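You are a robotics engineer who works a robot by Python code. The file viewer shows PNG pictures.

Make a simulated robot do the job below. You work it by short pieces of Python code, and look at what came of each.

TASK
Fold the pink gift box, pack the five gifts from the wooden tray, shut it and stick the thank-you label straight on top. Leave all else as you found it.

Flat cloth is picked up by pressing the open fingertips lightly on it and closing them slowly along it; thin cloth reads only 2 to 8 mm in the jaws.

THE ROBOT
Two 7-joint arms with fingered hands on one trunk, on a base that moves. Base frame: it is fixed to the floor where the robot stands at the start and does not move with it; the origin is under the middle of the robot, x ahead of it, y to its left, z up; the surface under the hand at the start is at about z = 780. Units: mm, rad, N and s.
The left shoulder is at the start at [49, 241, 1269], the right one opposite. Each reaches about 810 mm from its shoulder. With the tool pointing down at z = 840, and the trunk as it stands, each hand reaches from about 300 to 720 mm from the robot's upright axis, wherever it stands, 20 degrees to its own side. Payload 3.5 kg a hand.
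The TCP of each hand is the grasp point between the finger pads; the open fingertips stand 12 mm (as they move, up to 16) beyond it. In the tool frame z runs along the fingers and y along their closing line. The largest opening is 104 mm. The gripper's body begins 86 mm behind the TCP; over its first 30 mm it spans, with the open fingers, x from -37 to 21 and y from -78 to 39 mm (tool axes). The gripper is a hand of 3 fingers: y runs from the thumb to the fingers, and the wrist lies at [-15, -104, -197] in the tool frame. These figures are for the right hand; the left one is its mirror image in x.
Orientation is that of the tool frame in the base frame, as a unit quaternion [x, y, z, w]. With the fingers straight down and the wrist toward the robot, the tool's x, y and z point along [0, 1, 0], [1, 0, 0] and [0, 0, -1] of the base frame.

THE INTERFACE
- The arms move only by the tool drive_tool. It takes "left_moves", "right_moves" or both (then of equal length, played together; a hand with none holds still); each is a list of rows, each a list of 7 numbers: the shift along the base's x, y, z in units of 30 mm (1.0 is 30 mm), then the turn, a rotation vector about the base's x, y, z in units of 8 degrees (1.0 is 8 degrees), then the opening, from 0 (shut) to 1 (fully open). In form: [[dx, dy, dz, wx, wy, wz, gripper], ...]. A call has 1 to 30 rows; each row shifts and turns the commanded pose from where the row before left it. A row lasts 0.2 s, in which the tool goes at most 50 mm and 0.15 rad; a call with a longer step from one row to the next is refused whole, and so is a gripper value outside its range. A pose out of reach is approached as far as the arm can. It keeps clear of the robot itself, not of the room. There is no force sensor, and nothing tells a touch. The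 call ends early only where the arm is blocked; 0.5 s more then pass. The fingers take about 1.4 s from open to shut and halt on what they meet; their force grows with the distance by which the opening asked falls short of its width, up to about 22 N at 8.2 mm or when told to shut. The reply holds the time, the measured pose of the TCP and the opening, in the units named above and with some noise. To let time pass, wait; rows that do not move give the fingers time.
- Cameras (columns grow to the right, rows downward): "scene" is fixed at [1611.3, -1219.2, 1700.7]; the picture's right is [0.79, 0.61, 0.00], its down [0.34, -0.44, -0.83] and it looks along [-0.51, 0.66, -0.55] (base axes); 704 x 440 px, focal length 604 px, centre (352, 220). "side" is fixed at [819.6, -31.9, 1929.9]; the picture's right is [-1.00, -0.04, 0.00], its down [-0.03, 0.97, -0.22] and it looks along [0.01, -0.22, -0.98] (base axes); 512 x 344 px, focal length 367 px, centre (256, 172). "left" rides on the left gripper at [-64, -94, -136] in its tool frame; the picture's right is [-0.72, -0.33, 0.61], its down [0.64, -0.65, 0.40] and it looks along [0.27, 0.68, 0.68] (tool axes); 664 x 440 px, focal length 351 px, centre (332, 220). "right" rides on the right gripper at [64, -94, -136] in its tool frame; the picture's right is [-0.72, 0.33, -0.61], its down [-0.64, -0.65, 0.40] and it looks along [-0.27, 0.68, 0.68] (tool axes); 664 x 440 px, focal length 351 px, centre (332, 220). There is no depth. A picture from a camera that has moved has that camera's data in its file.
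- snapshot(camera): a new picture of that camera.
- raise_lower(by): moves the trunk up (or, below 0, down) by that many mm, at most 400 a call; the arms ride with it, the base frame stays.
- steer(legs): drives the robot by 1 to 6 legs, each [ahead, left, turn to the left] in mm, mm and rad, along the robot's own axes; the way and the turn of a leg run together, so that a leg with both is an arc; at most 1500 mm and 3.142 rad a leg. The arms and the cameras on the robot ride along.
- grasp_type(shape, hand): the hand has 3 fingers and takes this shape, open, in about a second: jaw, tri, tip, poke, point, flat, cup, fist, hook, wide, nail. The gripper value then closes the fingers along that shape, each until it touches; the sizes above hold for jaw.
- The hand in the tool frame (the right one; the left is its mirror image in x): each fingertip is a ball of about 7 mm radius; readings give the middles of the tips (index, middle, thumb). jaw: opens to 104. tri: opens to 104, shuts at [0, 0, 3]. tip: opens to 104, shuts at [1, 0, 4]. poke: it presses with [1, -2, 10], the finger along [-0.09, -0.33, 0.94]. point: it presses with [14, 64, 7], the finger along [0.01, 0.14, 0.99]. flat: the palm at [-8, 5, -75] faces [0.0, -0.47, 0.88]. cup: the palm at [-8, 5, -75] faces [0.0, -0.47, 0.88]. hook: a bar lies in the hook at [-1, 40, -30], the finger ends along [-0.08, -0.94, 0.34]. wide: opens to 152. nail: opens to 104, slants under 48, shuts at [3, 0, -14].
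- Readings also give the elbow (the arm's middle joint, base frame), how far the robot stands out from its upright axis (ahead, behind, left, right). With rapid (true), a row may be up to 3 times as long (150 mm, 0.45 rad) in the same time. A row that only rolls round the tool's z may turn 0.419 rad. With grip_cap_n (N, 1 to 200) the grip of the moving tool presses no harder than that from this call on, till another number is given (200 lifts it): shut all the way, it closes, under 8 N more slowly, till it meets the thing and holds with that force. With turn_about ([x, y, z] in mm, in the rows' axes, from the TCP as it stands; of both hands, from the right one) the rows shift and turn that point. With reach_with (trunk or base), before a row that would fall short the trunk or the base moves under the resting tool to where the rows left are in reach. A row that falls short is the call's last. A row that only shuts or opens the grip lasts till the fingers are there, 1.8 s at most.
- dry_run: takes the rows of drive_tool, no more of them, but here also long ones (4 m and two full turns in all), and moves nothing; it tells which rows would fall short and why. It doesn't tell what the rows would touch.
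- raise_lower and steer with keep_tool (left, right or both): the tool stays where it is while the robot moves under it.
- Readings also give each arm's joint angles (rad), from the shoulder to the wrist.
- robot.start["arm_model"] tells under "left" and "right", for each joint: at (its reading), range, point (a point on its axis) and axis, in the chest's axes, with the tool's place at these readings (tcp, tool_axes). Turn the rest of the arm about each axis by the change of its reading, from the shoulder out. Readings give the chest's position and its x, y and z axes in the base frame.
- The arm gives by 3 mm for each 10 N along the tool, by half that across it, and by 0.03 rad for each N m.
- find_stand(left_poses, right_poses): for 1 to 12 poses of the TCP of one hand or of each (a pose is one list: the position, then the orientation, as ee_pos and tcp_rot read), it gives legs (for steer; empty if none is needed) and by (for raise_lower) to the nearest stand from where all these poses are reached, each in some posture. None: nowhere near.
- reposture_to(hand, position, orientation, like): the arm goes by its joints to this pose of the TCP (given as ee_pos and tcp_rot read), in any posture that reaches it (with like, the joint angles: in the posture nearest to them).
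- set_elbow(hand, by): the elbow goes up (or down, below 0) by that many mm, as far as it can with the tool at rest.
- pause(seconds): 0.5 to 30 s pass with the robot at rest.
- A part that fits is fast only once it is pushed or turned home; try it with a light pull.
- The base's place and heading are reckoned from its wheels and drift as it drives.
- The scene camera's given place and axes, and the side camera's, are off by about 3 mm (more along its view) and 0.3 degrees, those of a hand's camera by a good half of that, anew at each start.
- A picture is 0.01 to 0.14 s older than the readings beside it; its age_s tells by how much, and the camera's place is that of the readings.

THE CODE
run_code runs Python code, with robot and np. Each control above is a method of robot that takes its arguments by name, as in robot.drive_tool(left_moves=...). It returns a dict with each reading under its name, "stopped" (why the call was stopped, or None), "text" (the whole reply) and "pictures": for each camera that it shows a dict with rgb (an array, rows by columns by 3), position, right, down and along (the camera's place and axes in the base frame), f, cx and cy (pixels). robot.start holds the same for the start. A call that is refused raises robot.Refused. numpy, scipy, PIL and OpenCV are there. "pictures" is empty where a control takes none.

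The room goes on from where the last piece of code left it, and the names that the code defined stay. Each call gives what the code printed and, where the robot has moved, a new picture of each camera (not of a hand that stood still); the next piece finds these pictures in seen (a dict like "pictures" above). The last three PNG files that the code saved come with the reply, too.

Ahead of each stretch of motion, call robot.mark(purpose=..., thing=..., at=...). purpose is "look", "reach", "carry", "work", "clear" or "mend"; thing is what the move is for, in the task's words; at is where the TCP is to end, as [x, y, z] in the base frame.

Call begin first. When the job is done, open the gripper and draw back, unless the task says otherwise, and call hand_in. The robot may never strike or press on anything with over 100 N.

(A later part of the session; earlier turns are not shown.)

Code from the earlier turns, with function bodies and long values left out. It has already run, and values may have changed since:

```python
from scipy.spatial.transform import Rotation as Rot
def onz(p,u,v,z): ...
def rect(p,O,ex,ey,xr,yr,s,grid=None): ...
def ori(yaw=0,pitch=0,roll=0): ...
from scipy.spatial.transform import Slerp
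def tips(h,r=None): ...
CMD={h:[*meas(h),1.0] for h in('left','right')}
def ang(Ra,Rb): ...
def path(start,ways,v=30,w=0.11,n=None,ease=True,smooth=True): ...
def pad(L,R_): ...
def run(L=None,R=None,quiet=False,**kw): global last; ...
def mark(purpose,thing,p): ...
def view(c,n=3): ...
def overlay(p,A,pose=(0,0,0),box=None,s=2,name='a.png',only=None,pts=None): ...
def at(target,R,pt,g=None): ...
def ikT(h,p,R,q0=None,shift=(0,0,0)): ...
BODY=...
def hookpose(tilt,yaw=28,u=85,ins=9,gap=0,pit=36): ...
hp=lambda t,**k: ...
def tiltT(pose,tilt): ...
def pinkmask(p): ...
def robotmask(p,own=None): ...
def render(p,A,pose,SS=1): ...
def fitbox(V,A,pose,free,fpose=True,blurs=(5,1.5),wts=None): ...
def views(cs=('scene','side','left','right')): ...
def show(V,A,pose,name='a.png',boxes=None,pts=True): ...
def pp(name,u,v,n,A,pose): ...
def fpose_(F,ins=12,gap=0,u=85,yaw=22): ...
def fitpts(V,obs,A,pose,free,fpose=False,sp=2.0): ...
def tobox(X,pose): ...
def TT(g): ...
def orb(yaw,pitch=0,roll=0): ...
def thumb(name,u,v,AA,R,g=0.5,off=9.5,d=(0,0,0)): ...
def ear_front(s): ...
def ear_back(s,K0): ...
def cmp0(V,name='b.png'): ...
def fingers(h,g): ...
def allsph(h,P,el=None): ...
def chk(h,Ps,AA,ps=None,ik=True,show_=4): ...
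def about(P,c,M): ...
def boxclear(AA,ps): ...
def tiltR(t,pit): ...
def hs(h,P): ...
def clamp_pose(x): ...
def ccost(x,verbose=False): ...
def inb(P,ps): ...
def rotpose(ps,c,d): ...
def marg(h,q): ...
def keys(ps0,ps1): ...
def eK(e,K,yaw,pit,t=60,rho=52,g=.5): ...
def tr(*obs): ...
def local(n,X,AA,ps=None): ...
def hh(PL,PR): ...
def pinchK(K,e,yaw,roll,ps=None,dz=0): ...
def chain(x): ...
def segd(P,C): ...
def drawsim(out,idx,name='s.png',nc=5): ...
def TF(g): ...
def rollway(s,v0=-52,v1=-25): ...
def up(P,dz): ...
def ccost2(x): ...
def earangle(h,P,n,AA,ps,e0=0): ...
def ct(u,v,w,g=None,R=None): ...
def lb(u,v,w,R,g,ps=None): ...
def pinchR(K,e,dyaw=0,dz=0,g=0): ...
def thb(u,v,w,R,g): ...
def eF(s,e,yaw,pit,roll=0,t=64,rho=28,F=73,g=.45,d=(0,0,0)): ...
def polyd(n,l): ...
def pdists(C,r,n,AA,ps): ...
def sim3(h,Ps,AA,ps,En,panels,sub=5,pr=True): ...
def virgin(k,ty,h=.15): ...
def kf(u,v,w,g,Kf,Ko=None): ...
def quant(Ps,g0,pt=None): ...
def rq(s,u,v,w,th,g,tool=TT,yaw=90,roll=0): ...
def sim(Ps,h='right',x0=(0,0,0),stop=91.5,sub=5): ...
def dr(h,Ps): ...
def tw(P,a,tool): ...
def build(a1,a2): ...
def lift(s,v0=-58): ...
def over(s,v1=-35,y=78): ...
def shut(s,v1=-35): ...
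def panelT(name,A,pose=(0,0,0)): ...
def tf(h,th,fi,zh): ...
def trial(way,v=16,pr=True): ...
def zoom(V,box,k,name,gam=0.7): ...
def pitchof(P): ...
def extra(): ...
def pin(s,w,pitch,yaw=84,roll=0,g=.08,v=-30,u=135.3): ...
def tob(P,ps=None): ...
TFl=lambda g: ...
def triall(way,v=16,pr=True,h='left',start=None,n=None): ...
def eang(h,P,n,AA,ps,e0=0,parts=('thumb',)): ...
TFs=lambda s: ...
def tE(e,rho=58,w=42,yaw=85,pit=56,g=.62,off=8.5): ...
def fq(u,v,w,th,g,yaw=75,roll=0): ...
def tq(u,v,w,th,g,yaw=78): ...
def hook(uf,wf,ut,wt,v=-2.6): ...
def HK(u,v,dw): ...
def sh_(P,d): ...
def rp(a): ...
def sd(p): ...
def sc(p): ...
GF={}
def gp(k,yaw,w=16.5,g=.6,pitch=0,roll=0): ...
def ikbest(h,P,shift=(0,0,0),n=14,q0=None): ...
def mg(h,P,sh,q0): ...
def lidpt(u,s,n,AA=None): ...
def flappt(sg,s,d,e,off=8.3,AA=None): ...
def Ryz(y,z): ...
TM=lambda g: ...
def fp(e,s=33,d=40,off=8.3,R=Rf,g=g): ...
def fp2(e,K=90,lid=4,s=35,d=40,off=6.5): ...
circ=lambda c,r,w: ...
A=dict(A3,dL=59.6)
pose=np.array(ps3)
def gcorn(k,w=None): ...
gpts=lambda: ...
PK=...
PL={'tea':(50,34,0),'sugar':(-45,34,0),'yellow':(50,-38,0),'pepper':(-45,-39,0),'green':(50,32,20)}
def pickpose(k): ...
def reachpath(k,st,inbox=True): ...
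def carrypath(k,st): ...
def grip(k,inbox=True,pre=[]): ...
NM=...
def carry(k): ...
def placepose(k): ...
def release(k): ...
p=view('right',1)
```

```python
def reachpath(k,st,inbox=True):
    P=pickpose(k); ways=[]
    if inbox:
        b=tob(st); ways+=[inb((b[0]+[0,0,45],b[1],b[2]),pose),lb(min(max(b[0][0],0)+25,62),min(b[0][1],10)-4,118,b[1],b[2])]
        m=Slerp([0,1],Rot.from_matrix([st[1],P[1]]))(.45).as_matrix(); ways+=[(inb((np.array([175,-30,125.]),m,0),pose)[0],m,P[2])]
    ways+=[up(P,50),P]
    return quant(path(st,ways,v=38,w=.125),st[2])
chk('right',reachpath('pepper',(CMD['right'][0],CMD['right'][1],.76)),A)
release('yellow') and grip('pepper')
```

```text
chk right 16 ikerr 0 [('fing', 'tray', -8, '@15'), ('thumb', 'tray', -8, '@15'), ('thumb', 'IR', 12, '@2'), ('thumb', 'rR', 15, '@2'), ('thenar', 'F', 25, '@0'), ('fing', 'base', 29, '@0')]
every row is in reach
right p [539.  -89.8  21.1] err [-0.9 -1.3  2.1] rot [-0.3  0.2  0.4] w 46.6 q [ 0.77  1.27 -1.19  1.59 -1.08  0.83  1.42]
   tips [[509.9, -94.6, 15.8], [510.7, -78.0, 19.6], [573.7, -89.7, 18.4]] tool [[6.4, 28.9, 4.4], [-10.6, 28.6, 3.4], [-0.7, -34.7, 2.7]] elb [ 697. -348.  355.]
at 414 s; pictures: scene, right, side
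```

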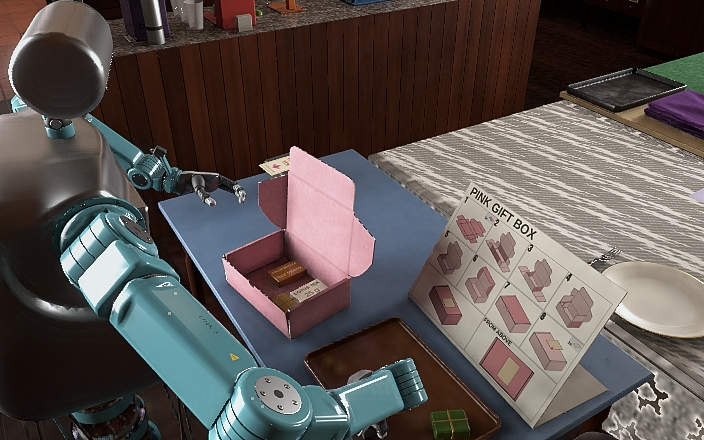

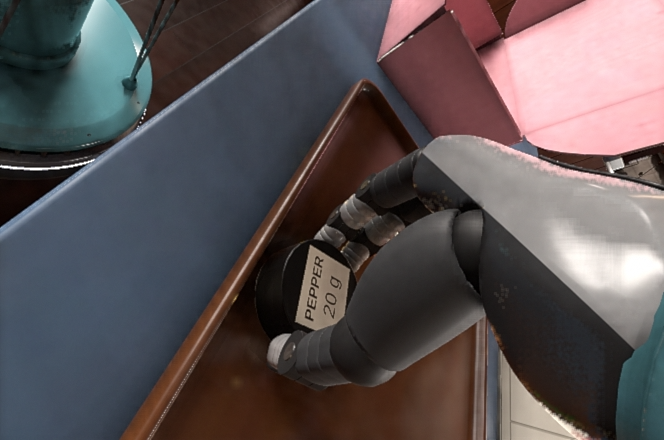

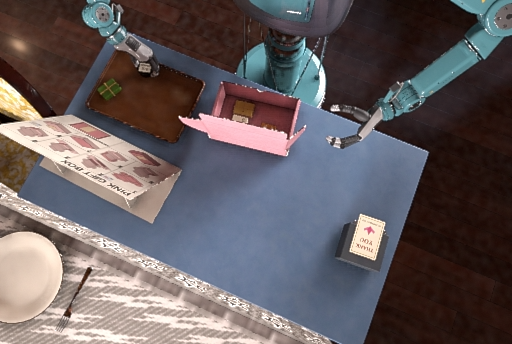

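```python
PL['pepper']=(-41,-36,1.2)
chk('right',[(p,R,.48) for p,R,_ in carrypath('pepper',tuple(CMD['right']))],A)
carry('pepper')
```

```text
chk right 19 ikerr 0 [('fing', 'base', 6, '@18'), ('thumb', 'base', 7, '@18'), ('fing', 'tray', 8, '@0'), ('thumb', 'tray', 9, '@0'), ('fing', 'IL', 14, '@17'), ('thenar', 'F', 14, '@18')]
every row is in reach
right p [ 87.4 -98.   20.4] err [-2.6 -0.7 -0. ] rot [0.1 0.2 0.2] w 44.0 q [ 1.02  0.23 -1.47  1.56 -2.08  0.84  2.63]
   tips [[60.9, -107.5, 16.1], [58.7, -89.6, 19.2], [121.4, -93.4, 16.9]] tool [[6.2, 27.6, 3.4], [-12.1, 27.1, 3.5], [1.1, -34.4, 3.2]] elb [ 459. -191.  254.]
at 419 s; pictures: scene, right, side
```

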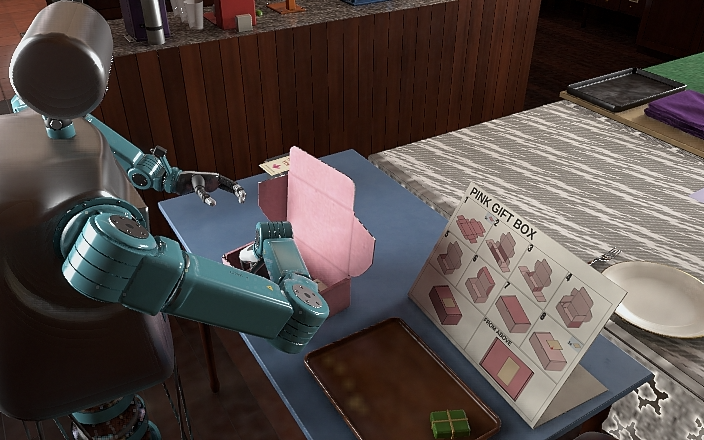

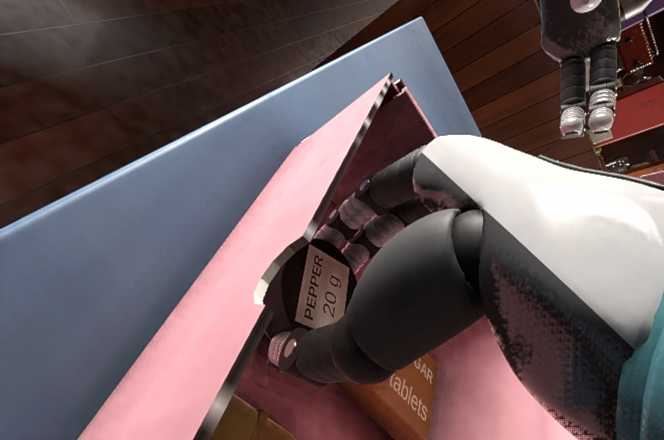

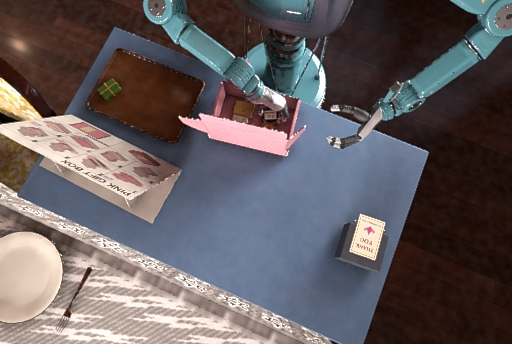

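```python
release('pepper')
Ps=reachpath('green',tuple(CMD['right'])); n=max(i for i,P in enumerate(Ps) if P[0][2]>50)+1
print(len(Ps),n,dr('right',Ps[:30])); mark('reach',NM['green'],Ps[-1][0]); run(None,Ps[:n])
p=view('right',1); rect(p,(0,0,22),(1,0,0),(0,1,0),(540,700),(-50,100),6,grid=20).save('a.png')
```

```text
20 18 every row is in reach
right p [612.3  21.9  68.1] err [ 0.5  0.1 -0.5] rot [-0.1  0.   0.1] w 70.0 q [ 0.92  1.15 -1.04  1.24 -1.18  0.91  1.74]
   tips [[573.6, 35.7, 63.4], [580.9, 50.7, 66.2], [649.4, 2.8, 65.0]] tool [[6.0, 40.8, 3.7], [-10.9, 41.1, 3.8], [0.7, -41.7, 3.1]] elb [ 680. -311.  347.]
at 424 s; pictures: scene, right, side, a.png
```

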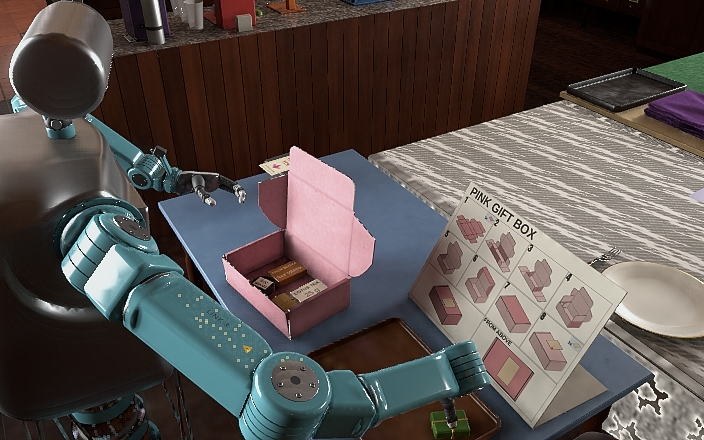

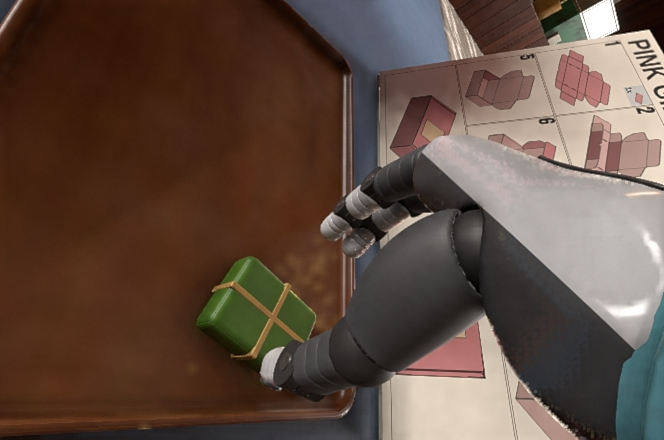

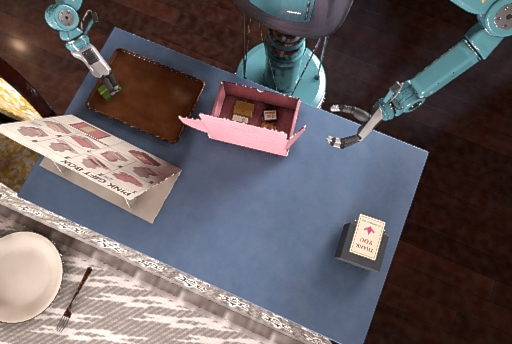

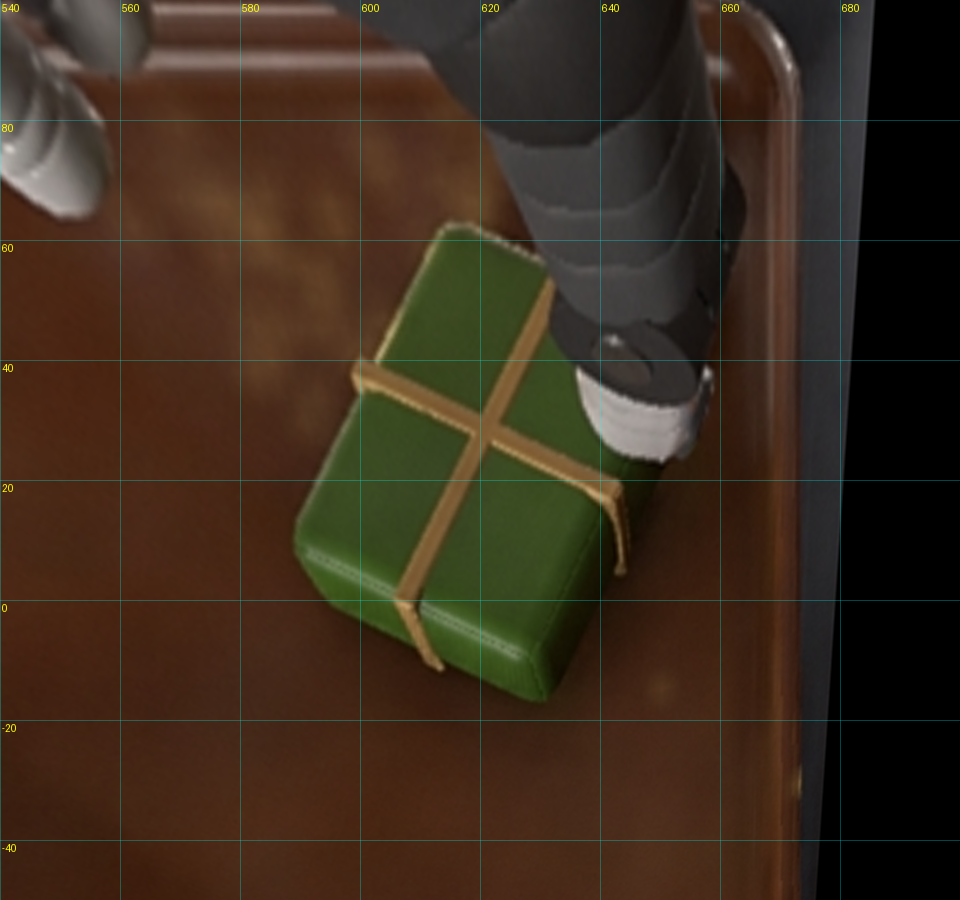

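```python
GF['green']['c'][:2]=(620,28.5); PK['green']=(64.5,47,(6,4))
P=pickpose('green'); P=(P[0]+[0,0,.7],P[1],CMD['right'][2])
Ps=path(CMD['right'],[up(P,22),P],v=22); mark('reach',NM['green'],P[0])
run(None,Ps+[(P[0],P[1],0)],grip_cap_n=9)
```

```text
right p [613.9  24.   18.8] err [ 0.1 -0.8 -0.9] rot [0.1 0.1 0.3] w 43.4 q [ 0.89  1.03 -1.07  1.05 -1.1   0.9   1.56]
   tips [[591.8, 29.8, 13.1], [595.2, 45.7, 16.5], [648.2, 8.7, 15.4]] tool [[5.1, 22.5, 4.9], [-11.0, 26.2, 4.3], [-0.1, -37.5, 3.4]] elb [ 664. -294.  322.]
at 427 s; pictures: scene, right, side
```

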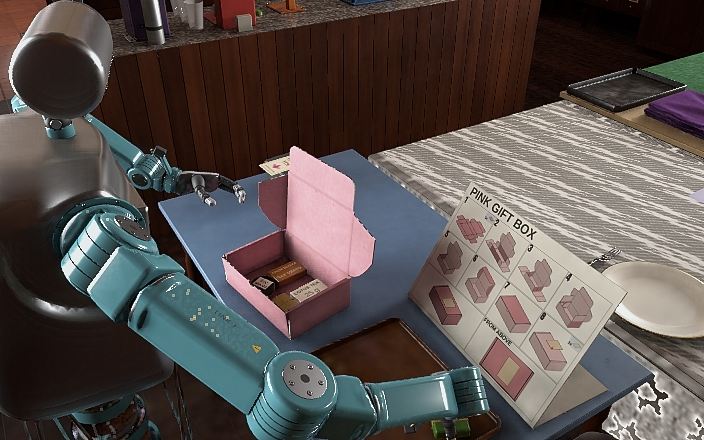

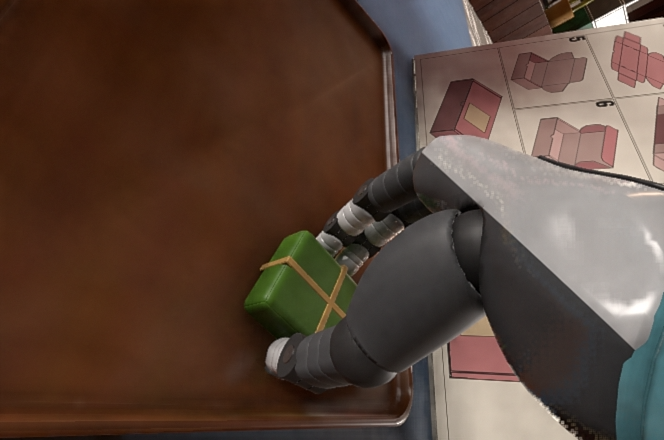

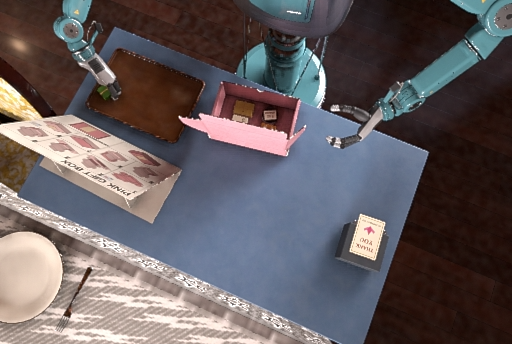

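```python
PL['green']=(46,30,19.5)
chk('right',[(p,R,.48) for p,R,_ in carrypath('green',tuple(CMD['right']))],A)
carry('green')
V=views(('right','side','scene')); overlay(V['right'],A,pose,None,2,'r.png',pts=tips('right'))
```

```text
chk right 19 ikerr 0 [('fing', 'tray', 8, '@0'), ('thumb', 'tray', 9, '@0'), ('fing', 'base', 24, '@18'), ('thumb', 'base', 25, '@18'), ('thenar', 'rR', 28, '@18')]
every row is in reach
right p [166.4 -25.9  39.1] err [-0.8 -2.5  0.4] rot [-0.3  0.2  0.5] w 40.1 q [ 1.09  0.37 -1.37  1.44 -1.76  0.89  2.27]
   tips [[143.5, -35.0, 34.0], [140.7, -18.3, 36.9], [200.5, -20.2, 36.6]] tool [[6.3, 24.0, 4.2], [-10.9, 24.2, 4.2], [-0.1, -34.6, 2.4]] elb [ 503. -184.  279.]
at 431 s; pictures: scene, right, side, r.png
```

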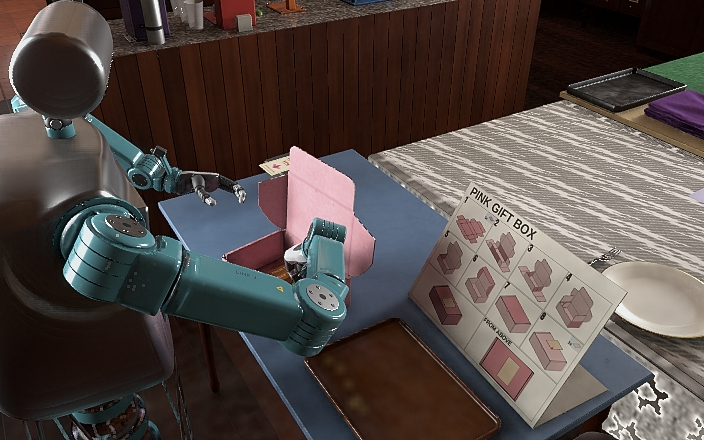

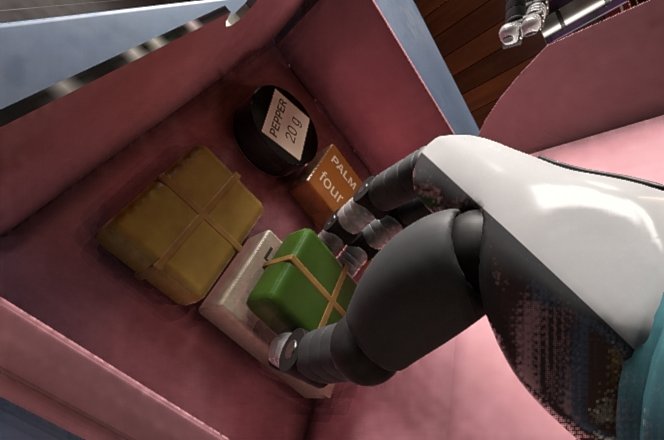

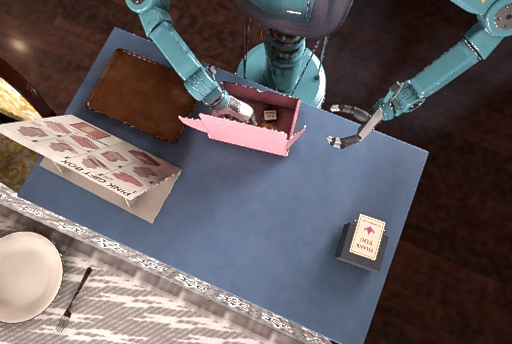

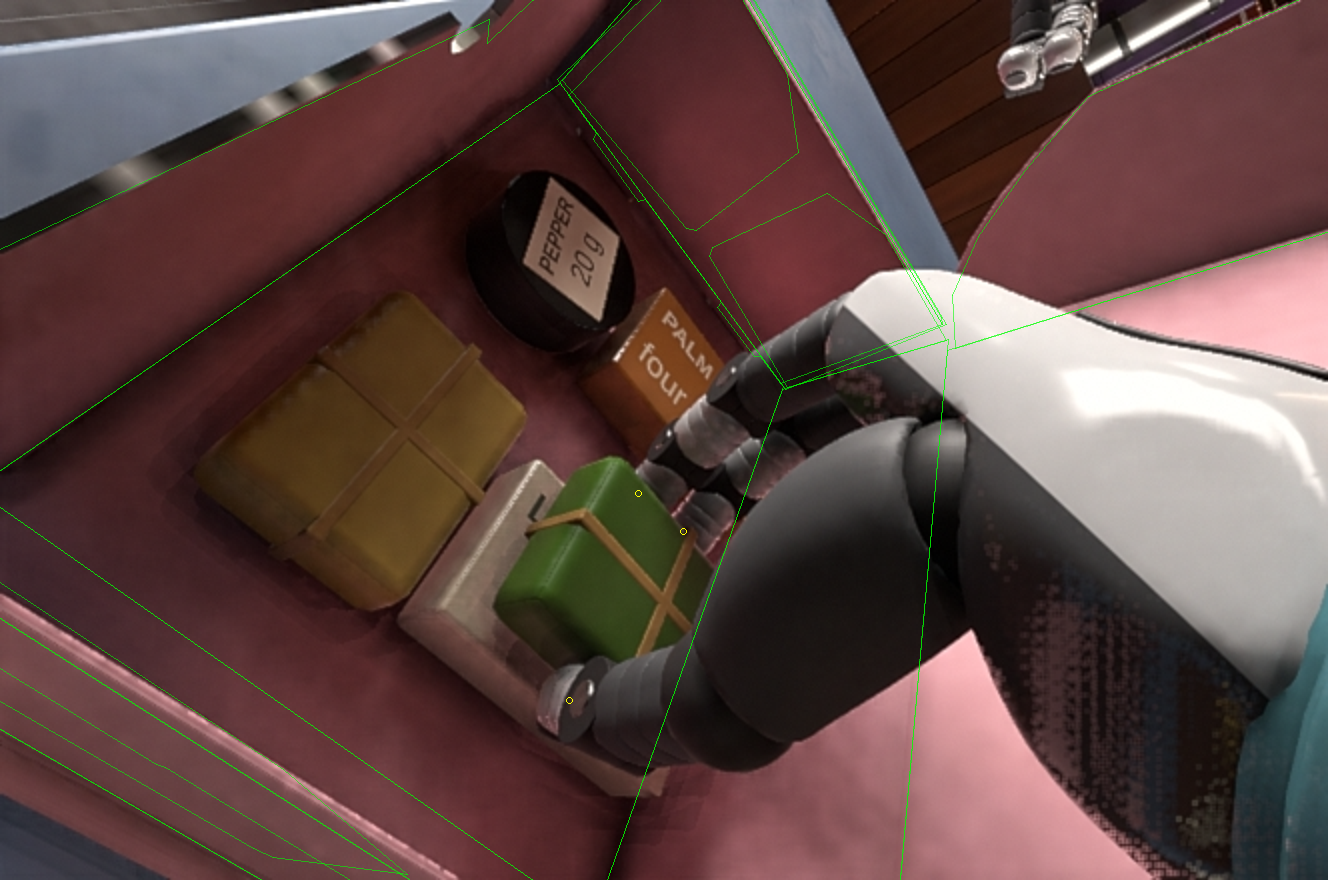

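```python
print({k:len(v) for k,v in BODY.items()}); print({k:[(np.round(c).tolist(),r) for c,r in v][::max(1,len(v)//4)] for k,v in BODY.items()})
def tuckpose(th,AA,u=90,t=38,tilt=25,lag=0,g=0):
    "right hand pinching the tuck's right end (box frame)"
    R,o=panelT('tuck',dict(AA,tuck=th),(0,0,0)); p=R@np.array([u,320+t,0])+o
    R2,_=panelT('tuck',dict(AA,tuck=th-lag),(0,0,0)); et,en=R2[:,1],R2[:,2]
    z=np.array([-np.cos(np.radians(tilt)),0,0])-et*np.sin(np.radians(tilt))
    return at(p,Ryz(-en,z),[0,0,3.5],g)
q=None
for tilt in(15,25,35):
  q=None; print('tilt',tilt)
  for th in(115,90,60,30,0):
    P=inb(tuckpose(th,A,tilt=tilt),pose); q,e,er,el=ikT('right',P[0],P[1],q); print(th,P[0].round(),round(e),round(er,2),q.round(2),el.round(),'wrist',(P[0]+P[1]@[-15,-104,-197]).round())
    chk('right',[P,P],dict(A,tuck=th),ik=False)
```

```text
{'wrist': 4, 'palm': 5, 'cam': 6, 'thenar': 3}
{'wrist': [([-15.0, -104.0, -197.0], 48), ([-15.0, -90.0, -180.0], 36), ([-15.0, -76.0, -165.0], 36), ([-15.0, -62.0, -150.0], 36)], 'palm': [([-8.0, -50.0, -125.0], 23), ([-7.0, -34.0, -113.0], 23), ([-6.0, -18.0, -100.0], 23), ([-4.0, -1.0, -88.0], 23), ([-3.0, 15.0, -76.0], 23)], 'cam': [([64.0, -94.0, -136.0], 20), ([70.0, -110.0, -152.0], 20), ([60.0, -105.0, -152.0], 9), ([45.0, -93.0, -151.0], 9), ([30.0, -82.0, -151.0], 9), ([15.0, -70.0, -150.0], 9)], 'thenar': [([8.0, -28.0, -88.0], 14), ([9.0, -32.0, -74.0], 14), ([10.0, -35.0, -60.0], 14)]}
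tilt 15
115 [208.  24. 225.] 0 0.0 [ 0.98  0.09 -0.77  0.34 -0.25  1.85  0.75] [ 424. -185.  257.] wrist [400.  54. 115.]
 chk right 2 ikerr 0 [('fing', 'tuck', -2, '@0'), ('thumb', 'tuck', -2, '@0'), ('palm', 'dR', 21, '@1'), ('wrist', 'dR', 26, '@0'), ('thenar', 'dR', 28, '@0')]
90 [209.  21. 242.] 0 0.0 [ 0.73  0.37 -0.8   1.09 -0.1   1.2   1.11] [ 509. -245.  214.] wrist [407.   5. 141.]
 chk right 2 ikerr 0 [('thumb', 'tuck', -2, '@0'), ('fing', 'tuck', -1, '@1')]
60 [208.  28. 261.] 0 0.0 [ 0.73  0.59 -0.92  1.49  0.07  0.64  1.46] [ 568. -262.  232.] wrist [412. -32. 195.]
 chk right 2 ikerr 0 [('thumb', 'tuck', -2, '@0'), ('fing', 'tuck', -1, '@1')]
30 [205.  43. 274.] 0 0.0 [ 1.05  0.77 -1.27  1.69  0.43  0.24  1.73] [ 610. -233.  304.] wrist [413. -38. 261.]
 chk right 2 ikerr 0 [('fing', 'tuck', -2, '@0'), ('thumb', 'tuck', -2, '@0')]
0 [203.  63. 277.] 0 0.0 [ 1.72  0.73 -2.    1.66  0.88  0.2   2.11] [ 599. -184.  433.] wrist [409. -10. 322.]
 chk right 2 ikerr 0 [('thumb', 'tuck', -2, '@0'), ('fing', 'tuck', -1, '@1')]
tilt 25
115 [208.  23. 225.] 0 0.0 [ 0.77  0.19 -0.68  0.74 -0.22  1.58  0.68] [ 457. -227.  214.] wrist [395.  22. 103.]
 chk right 2 ikerr 0 [('fing', 'tuck', -2, '@0'), ('thumb', 'tuck', -2, '@0')]
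90 [208.  21. 242.] 0 0.0 [ 0.6   0.41 -0.71  1.3  -0.1   0.99  0.99] [ 521. -277.  195.] wrist [402. -29. 143.]
 chk right 2 ikerr 0 [('thumb', 'tuck', -2, '@0'), ('fing', 'tuck', -1, '@1')]
60 [207.  27. 261.] 0 0.0 [ 0.65  0.63 -0.85  1.68  0.07  0.39  1.35] [ 580. -281.  226.] wrist [407. -61. 214.]
 chk right 2 ikerr 0 [('fing', 'tuck', -2, '@0'), ('thumb', 'tuck', -2, '@0')]
30 [205.  43. 274.] 0 0.0 [ 1.08  0.81 -1.25  1.82  0.51 -0.01  1.59] [ 618. -235.  314.] wrist [406. -53. 292.]
 chk right 2 ikerr 0 [('fing', 'tuck', -2, '@0'), ('thumb', 'tuck', -2, '@0')]
0 [202.  63. 278.] 0 0.0 [ 1.93  0.66 -2.2   1.69  0.96  0.13  2.09] [ 583. -177.  482.] wrist [399.  -8. 355.]
 chk right 2 ikerr 0 [('thumb', 'tuck', -2, '@0'), ('fing', 'tuck', -1, '@1')]
tilt 35
115 [208.  23. 225.] 0 0.0 [ 0.63  0.19 -0.57  0.93 -0.22  1.43  0.58] [ 460. -261.  188.] wrist [384. -10.  92.]
 chk right 2 ikerr 0 [('fing', 'tuck', -2, '@0'), ('thumb', 'tuck', -2, '@0'), ('wrist', 'tray', 20, '@1'), ('cam', 'rR', 20, '@1'), ('cam', 'SR', 28, '@0'), ('palm', 'tuck', 30, '@1')]
90 [208.  20. 242.] 0 0.0 [ 0.46  0.39 -0.62  1.47 -0.12  0.8   0.86] [ 519. -310.  177.] wrist [392. -63. 145.]
 chk right 2 ikerr 0 [('thumb', 'tuck', -2, '@0'), ('fing', 'tuck', -1, '@1'), ('palm', 'tuck', 30, '@1')]
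60 [207.  27. 261.] 0 0.0 [ 0.56  0.63 -0.77  1.84  0.06  0.14  1.21] [ 580. -299.  215.] wrist [396. -89. 232.]
 chk right 2 ikerr 0 [('fing', 'tuck', -2, '@0'), ('thumb', 'tuck', -2, '@0'), ('palm', 'tuck', 30, '@1')]
30 [205.  42. 275.] 0 0.0 [ 1.02  0.8  -1.13  1.93  0.59 -0.29  1.39] [ 616. -238.  306.] wrist [393. -69. 320.]
 chk right 2 ikerr 0 [('fing', 'tuck', -2, '@0'), ('thumb', 'tuck', -2, '@0'), ('palm', 'tuck', 30, '@1')]
0 [202.  63. 279.] 0 0.0 [ 1.37  0.72 -1.29  1.71  1.41 -0.62  1.16] [ 595. -191.  368.] wrist [384.  -8. 387.]
 chk right 2 ikerr 0 [('fing', 'tuck', -2, '@0'), ('thumb', 'tuck', -2, '@0'), ('palm', 'tuck', 30, '@1')]
at 431 s; pictures: none, as the robot has not moved
```

```python
gR=.62
Rb=tob(CMD['right']); st=(CMD['right'][0],CMD['right'][1],gR)
P0=tuckpose(0,A,g=.42); print(P0[0].round())
sl=Slerp([0,1],Rot.from_matrix([Rb[1],P0[1]])); print(np.degrees(ang(Rb[1],P0[1])))
wayR=[(Rb[0]+[0,0,45],Rb[1],gR),(np.array([62,8,135.]),sl(.1).as_matrix(),gR),(np.array([135,20,235.]),sl(.6).as_matrix(),.42),(np.array([165,75,305.]),sl(.92).as_matrix(),.42),(P0[0]-P0[1][:,2]*62,P0[1],.42)]
R=quant(path(st,[inb(P,pose) for P in wayR],v=36,w=.125),gR); chk('right',R,A); print(dr('right',R))
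q=None
for P in R[::2]+R[-1:]: q,e,er,el=ikT('right',P[0],P[1],q); print(q.round(2),round(e),el.round())
Lb=tob(CMD['left']); print(Lb[0].round())
for yaw in(0,-15):
    Rl=ori(yaw,0,0); sl2=Slerp([0,1],Rot.from_matrix([Lb[1],Rl])); gl=.55
    wayL=[(np.array([-140,-35,150.]),sl2(.55).as_matrix(),gl),(np.array([-25,-5,135.]),sl2(.95).as_matrix(),gl),(np.array([2,0,85.]),Rl,gl),(np.array([2,0,55.]),Rl,gl)]
    L=quant(path(CMD['left'],[inb(P,pose) for P in wayL],v=32,w=.12),CMD['left'][2]); chk('left',L,A); print(dr('left',L),ikT('left',*L[-1][:2]))
    L2=[tuple(CMD['left'])]*3+L; a,b,n=pad(L2,R); print(len(L2),len(R),min(hh(x,y) for x,y in zip(a,b)))
    print([hh(lb(2,0,13,Rl,gl),inb(tuckpose(th,A),pose)) for th in(60,90,115)]); chk('left',[lb(2,0,13,Rl,gl)]*2,dict(A,tuck=115))
```

```text
[ 93. 104. 278.]
114.02080955700545
 chk right 20 ikerr 0 [('fing', 'tuck', 20, '@11'), ('fing', 'lid', 25, '@11'), ('thumb', 'IR', 26, '@0'), ('thumb', 'rR', 26, '@2')]
every row is in reach
[ 1.09  0.38 -1.31  1.5  -1.8   0.95  2.33] 0 [ 504. -184.  280.]
[ 1.11  0.44 -1.22  1.63 -1.78  1.04  2.47] 0 [ 521. -184.  291.]
[ 1.11  0.54 -1.14  1.72 -1.67  1.04  2.63] 0 [ 551. -192.  300.]
[ 1.19  0.66 -1.2   1.74 -1.5   0.93  2.75] 0 [ 581. -198.  325.]
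[ 1.52  0.79 -1.63  1.75 -1.08  0.62  2.75] 0 [ 611. -197.  397.]
[ 1.85  0.8  -2.08  1.76 -0.43  0.42  2.45] 0 [ 617. -200.  460.]
[ 1.96  0.83 -2.2   1.78 -0.1   0.38  2.39] 0 [ 626. -210.  480.]
[ 2.06  0.85 -2.28  1.77  0.11  0.37  2.44] 0 [ 630. -219.  498.]
[ 2.12  0.83 -2.34  1.74  0.3   0.36  2.49] 0 [ 627. -220.  510.]
[ 2.1   0.78 -2.35  1.69  0.51  0.32  2.48] 0 [ 615. -209.  511.]
[ 2.08  0.73 -2.35  1.66  0.63  0.29  2.45] 0 [ 603. -198.  510.]
[-226.   -9.  152.]
 chk left 17 ikerr 183 [('fing', 'dL', 3, '@7'), ('fing', 'K', 22, '@16'), ('fing', 'lid', 23, '@16')]
every row is in reach (array([ 0.6 ,  0.25, -1.03,  1.92, -0.05, -1.69,  1.15]), np.float64(1.3923737144427707e-13), np.float64(3.6370983288386887e-16), array([-113.36, -282.53,  179.98]))
20 20 (150, np.str_('cam'), np.str_('thumb'))
[(107, np.str_('cam'), np.str_('cam')), (88, np.str_('cam'), np.str_('cam')), (118, np.str_('cam'), np.str_('cam'))]
 chk left 2 ikerr 0 [('fing', 'base', -1, '@0'), ('thumb', 'base', -1, '@0'), ('fing', 'K', 18, '@1')]
 chk left 17 ikerr 55 [('fing', 'dL', 1, '@8'), ('fing', 'K', 21, '@16'), ('fing', 'lid', 22, '@16'), ('palm', 'dL', 28, '@9')]
every row is in reach (array([ 0.73,  0.4 , -1.15,  1.96,  0.16, -1.51,  1.08]), np.float64(8.556067554929069e-14), np.float64(2.3219442460771887e-16), array([-155.9 , -260.08,  207.88]))
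20 20 (176, np.str_('palm'), np.str_('thumb'))
[(136, np.str_('cam'), np.str_('cam')), (117, np.str_('cam'), np.str_('cam')), (131, np.str_('palm'), np.str_('thumb'))]
 chk left 2 ikerr 0 [('fing', 'base', -1, '@0'), ('thumb', 'base', -1, '@0'), ('fing', 'K', 17, '@1')]
at 431 s; pictures: scene, side
```

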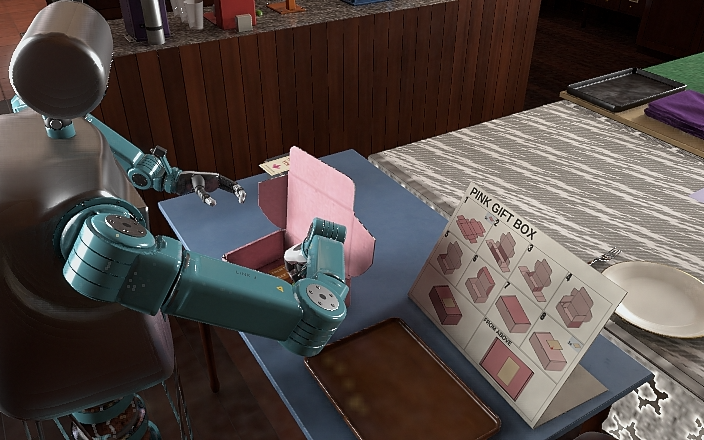

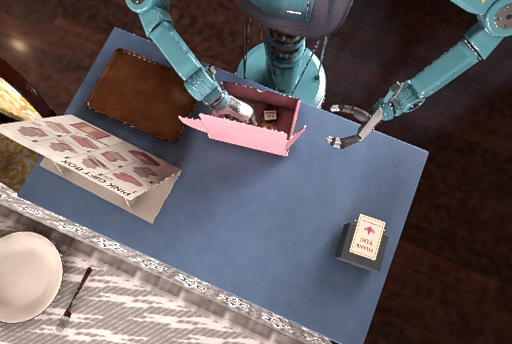

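```python
Rl=ori(-6,0,0); sl2=Slerp([0,1],Rot.from_matrix([Lb[1],Rl])); gl=.55
wayL=[(np.array([-140,-50,150.]),sl2(.5).as_matrix(),gl),(np.array([-28,-18,135.]),sl2(.95).as_matrix(),gl),(np.array([4,0,85.]),Rl,gl),(np.array([4,0,55.]),Rl,gl)]
L=quant(path(CMD['left'],[inb(P,pose) for P in wayL],v=32,w=.12),CMD['left'][2]); chk('left',L,A); print(dr('left',L))
L2=[tuple(CMD['left'])]*3+L; a,b,n=pad(L2,R); print(len(L2),len(R),min(hh(x,y) for x,y in zip(a,b)))
P=CMD['right']; mark('clear',NM['green'],P[0]); run(None,[(P[0],P[1],gR)],quiet=True)
mark('reach','pink gift box (tuck flap)',R[-1][0]); run(L2,R,grip_cap_n=200)
V=views(); show(V,A,pose,boxes={'scene':(130,70,450,390),'side':(100,10,350,260)})
```

```text
chk left 17 ikerr 95 [('fing', 'dL', 18, '@7'), ('fing', 'K', 21, '@16'), ('fing', 'lid', 22, '@16')]
left hand would fall short: row 6, 7, 8, 9, 10, 11, 12, 13 (row 6: joint 5 at its end (1 is at the shoulder); short by 14.0 mm and 0.105 rad; another posture of the arm r
20 20 (166, np.str_('cam'), np.str_('thumb'))
left p [ -44.6 -119.8  150.1] err [-173.7  -66.6   95.1] rot [  0.6 -56.1  13.4] w 62.6 q [ 0.65  1.53 -1.28  2.31  2.84  0.22 -0.43]
   tips [[-46.7, -81.1, 146.7], [-56.2, -84.7, 133.9], [-34.0, -157.1, 152.7]] tool [[-5.0, 38.3, 4.6], [11.3, 38.6, 3.6], [0.8, -38.8, 3.0]] elb [-362. -412.  411.]
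right p [230.8 -27.5 201.1] err [ -26.9 -100.1 -103.1] rot [ 41.5 -27.3  47.5] w 54.8 q [ 1.1   0.71 -1.07  1.74 -1.42  0.94  2.86]
   tips [[196.7, -18.3, 207.8], [202.9, -3.6, 202.0], [260.4, -43.7, 190.5]] tool [[6.3, 35.1, 4.3], [-10.7, 34.9, 4.4], [0.2, -35.3, 2.3]] elb [ 598. -216.  319.]
at 436 s; pictures: scene, right, left, side, a.png, l.png, r.png
```

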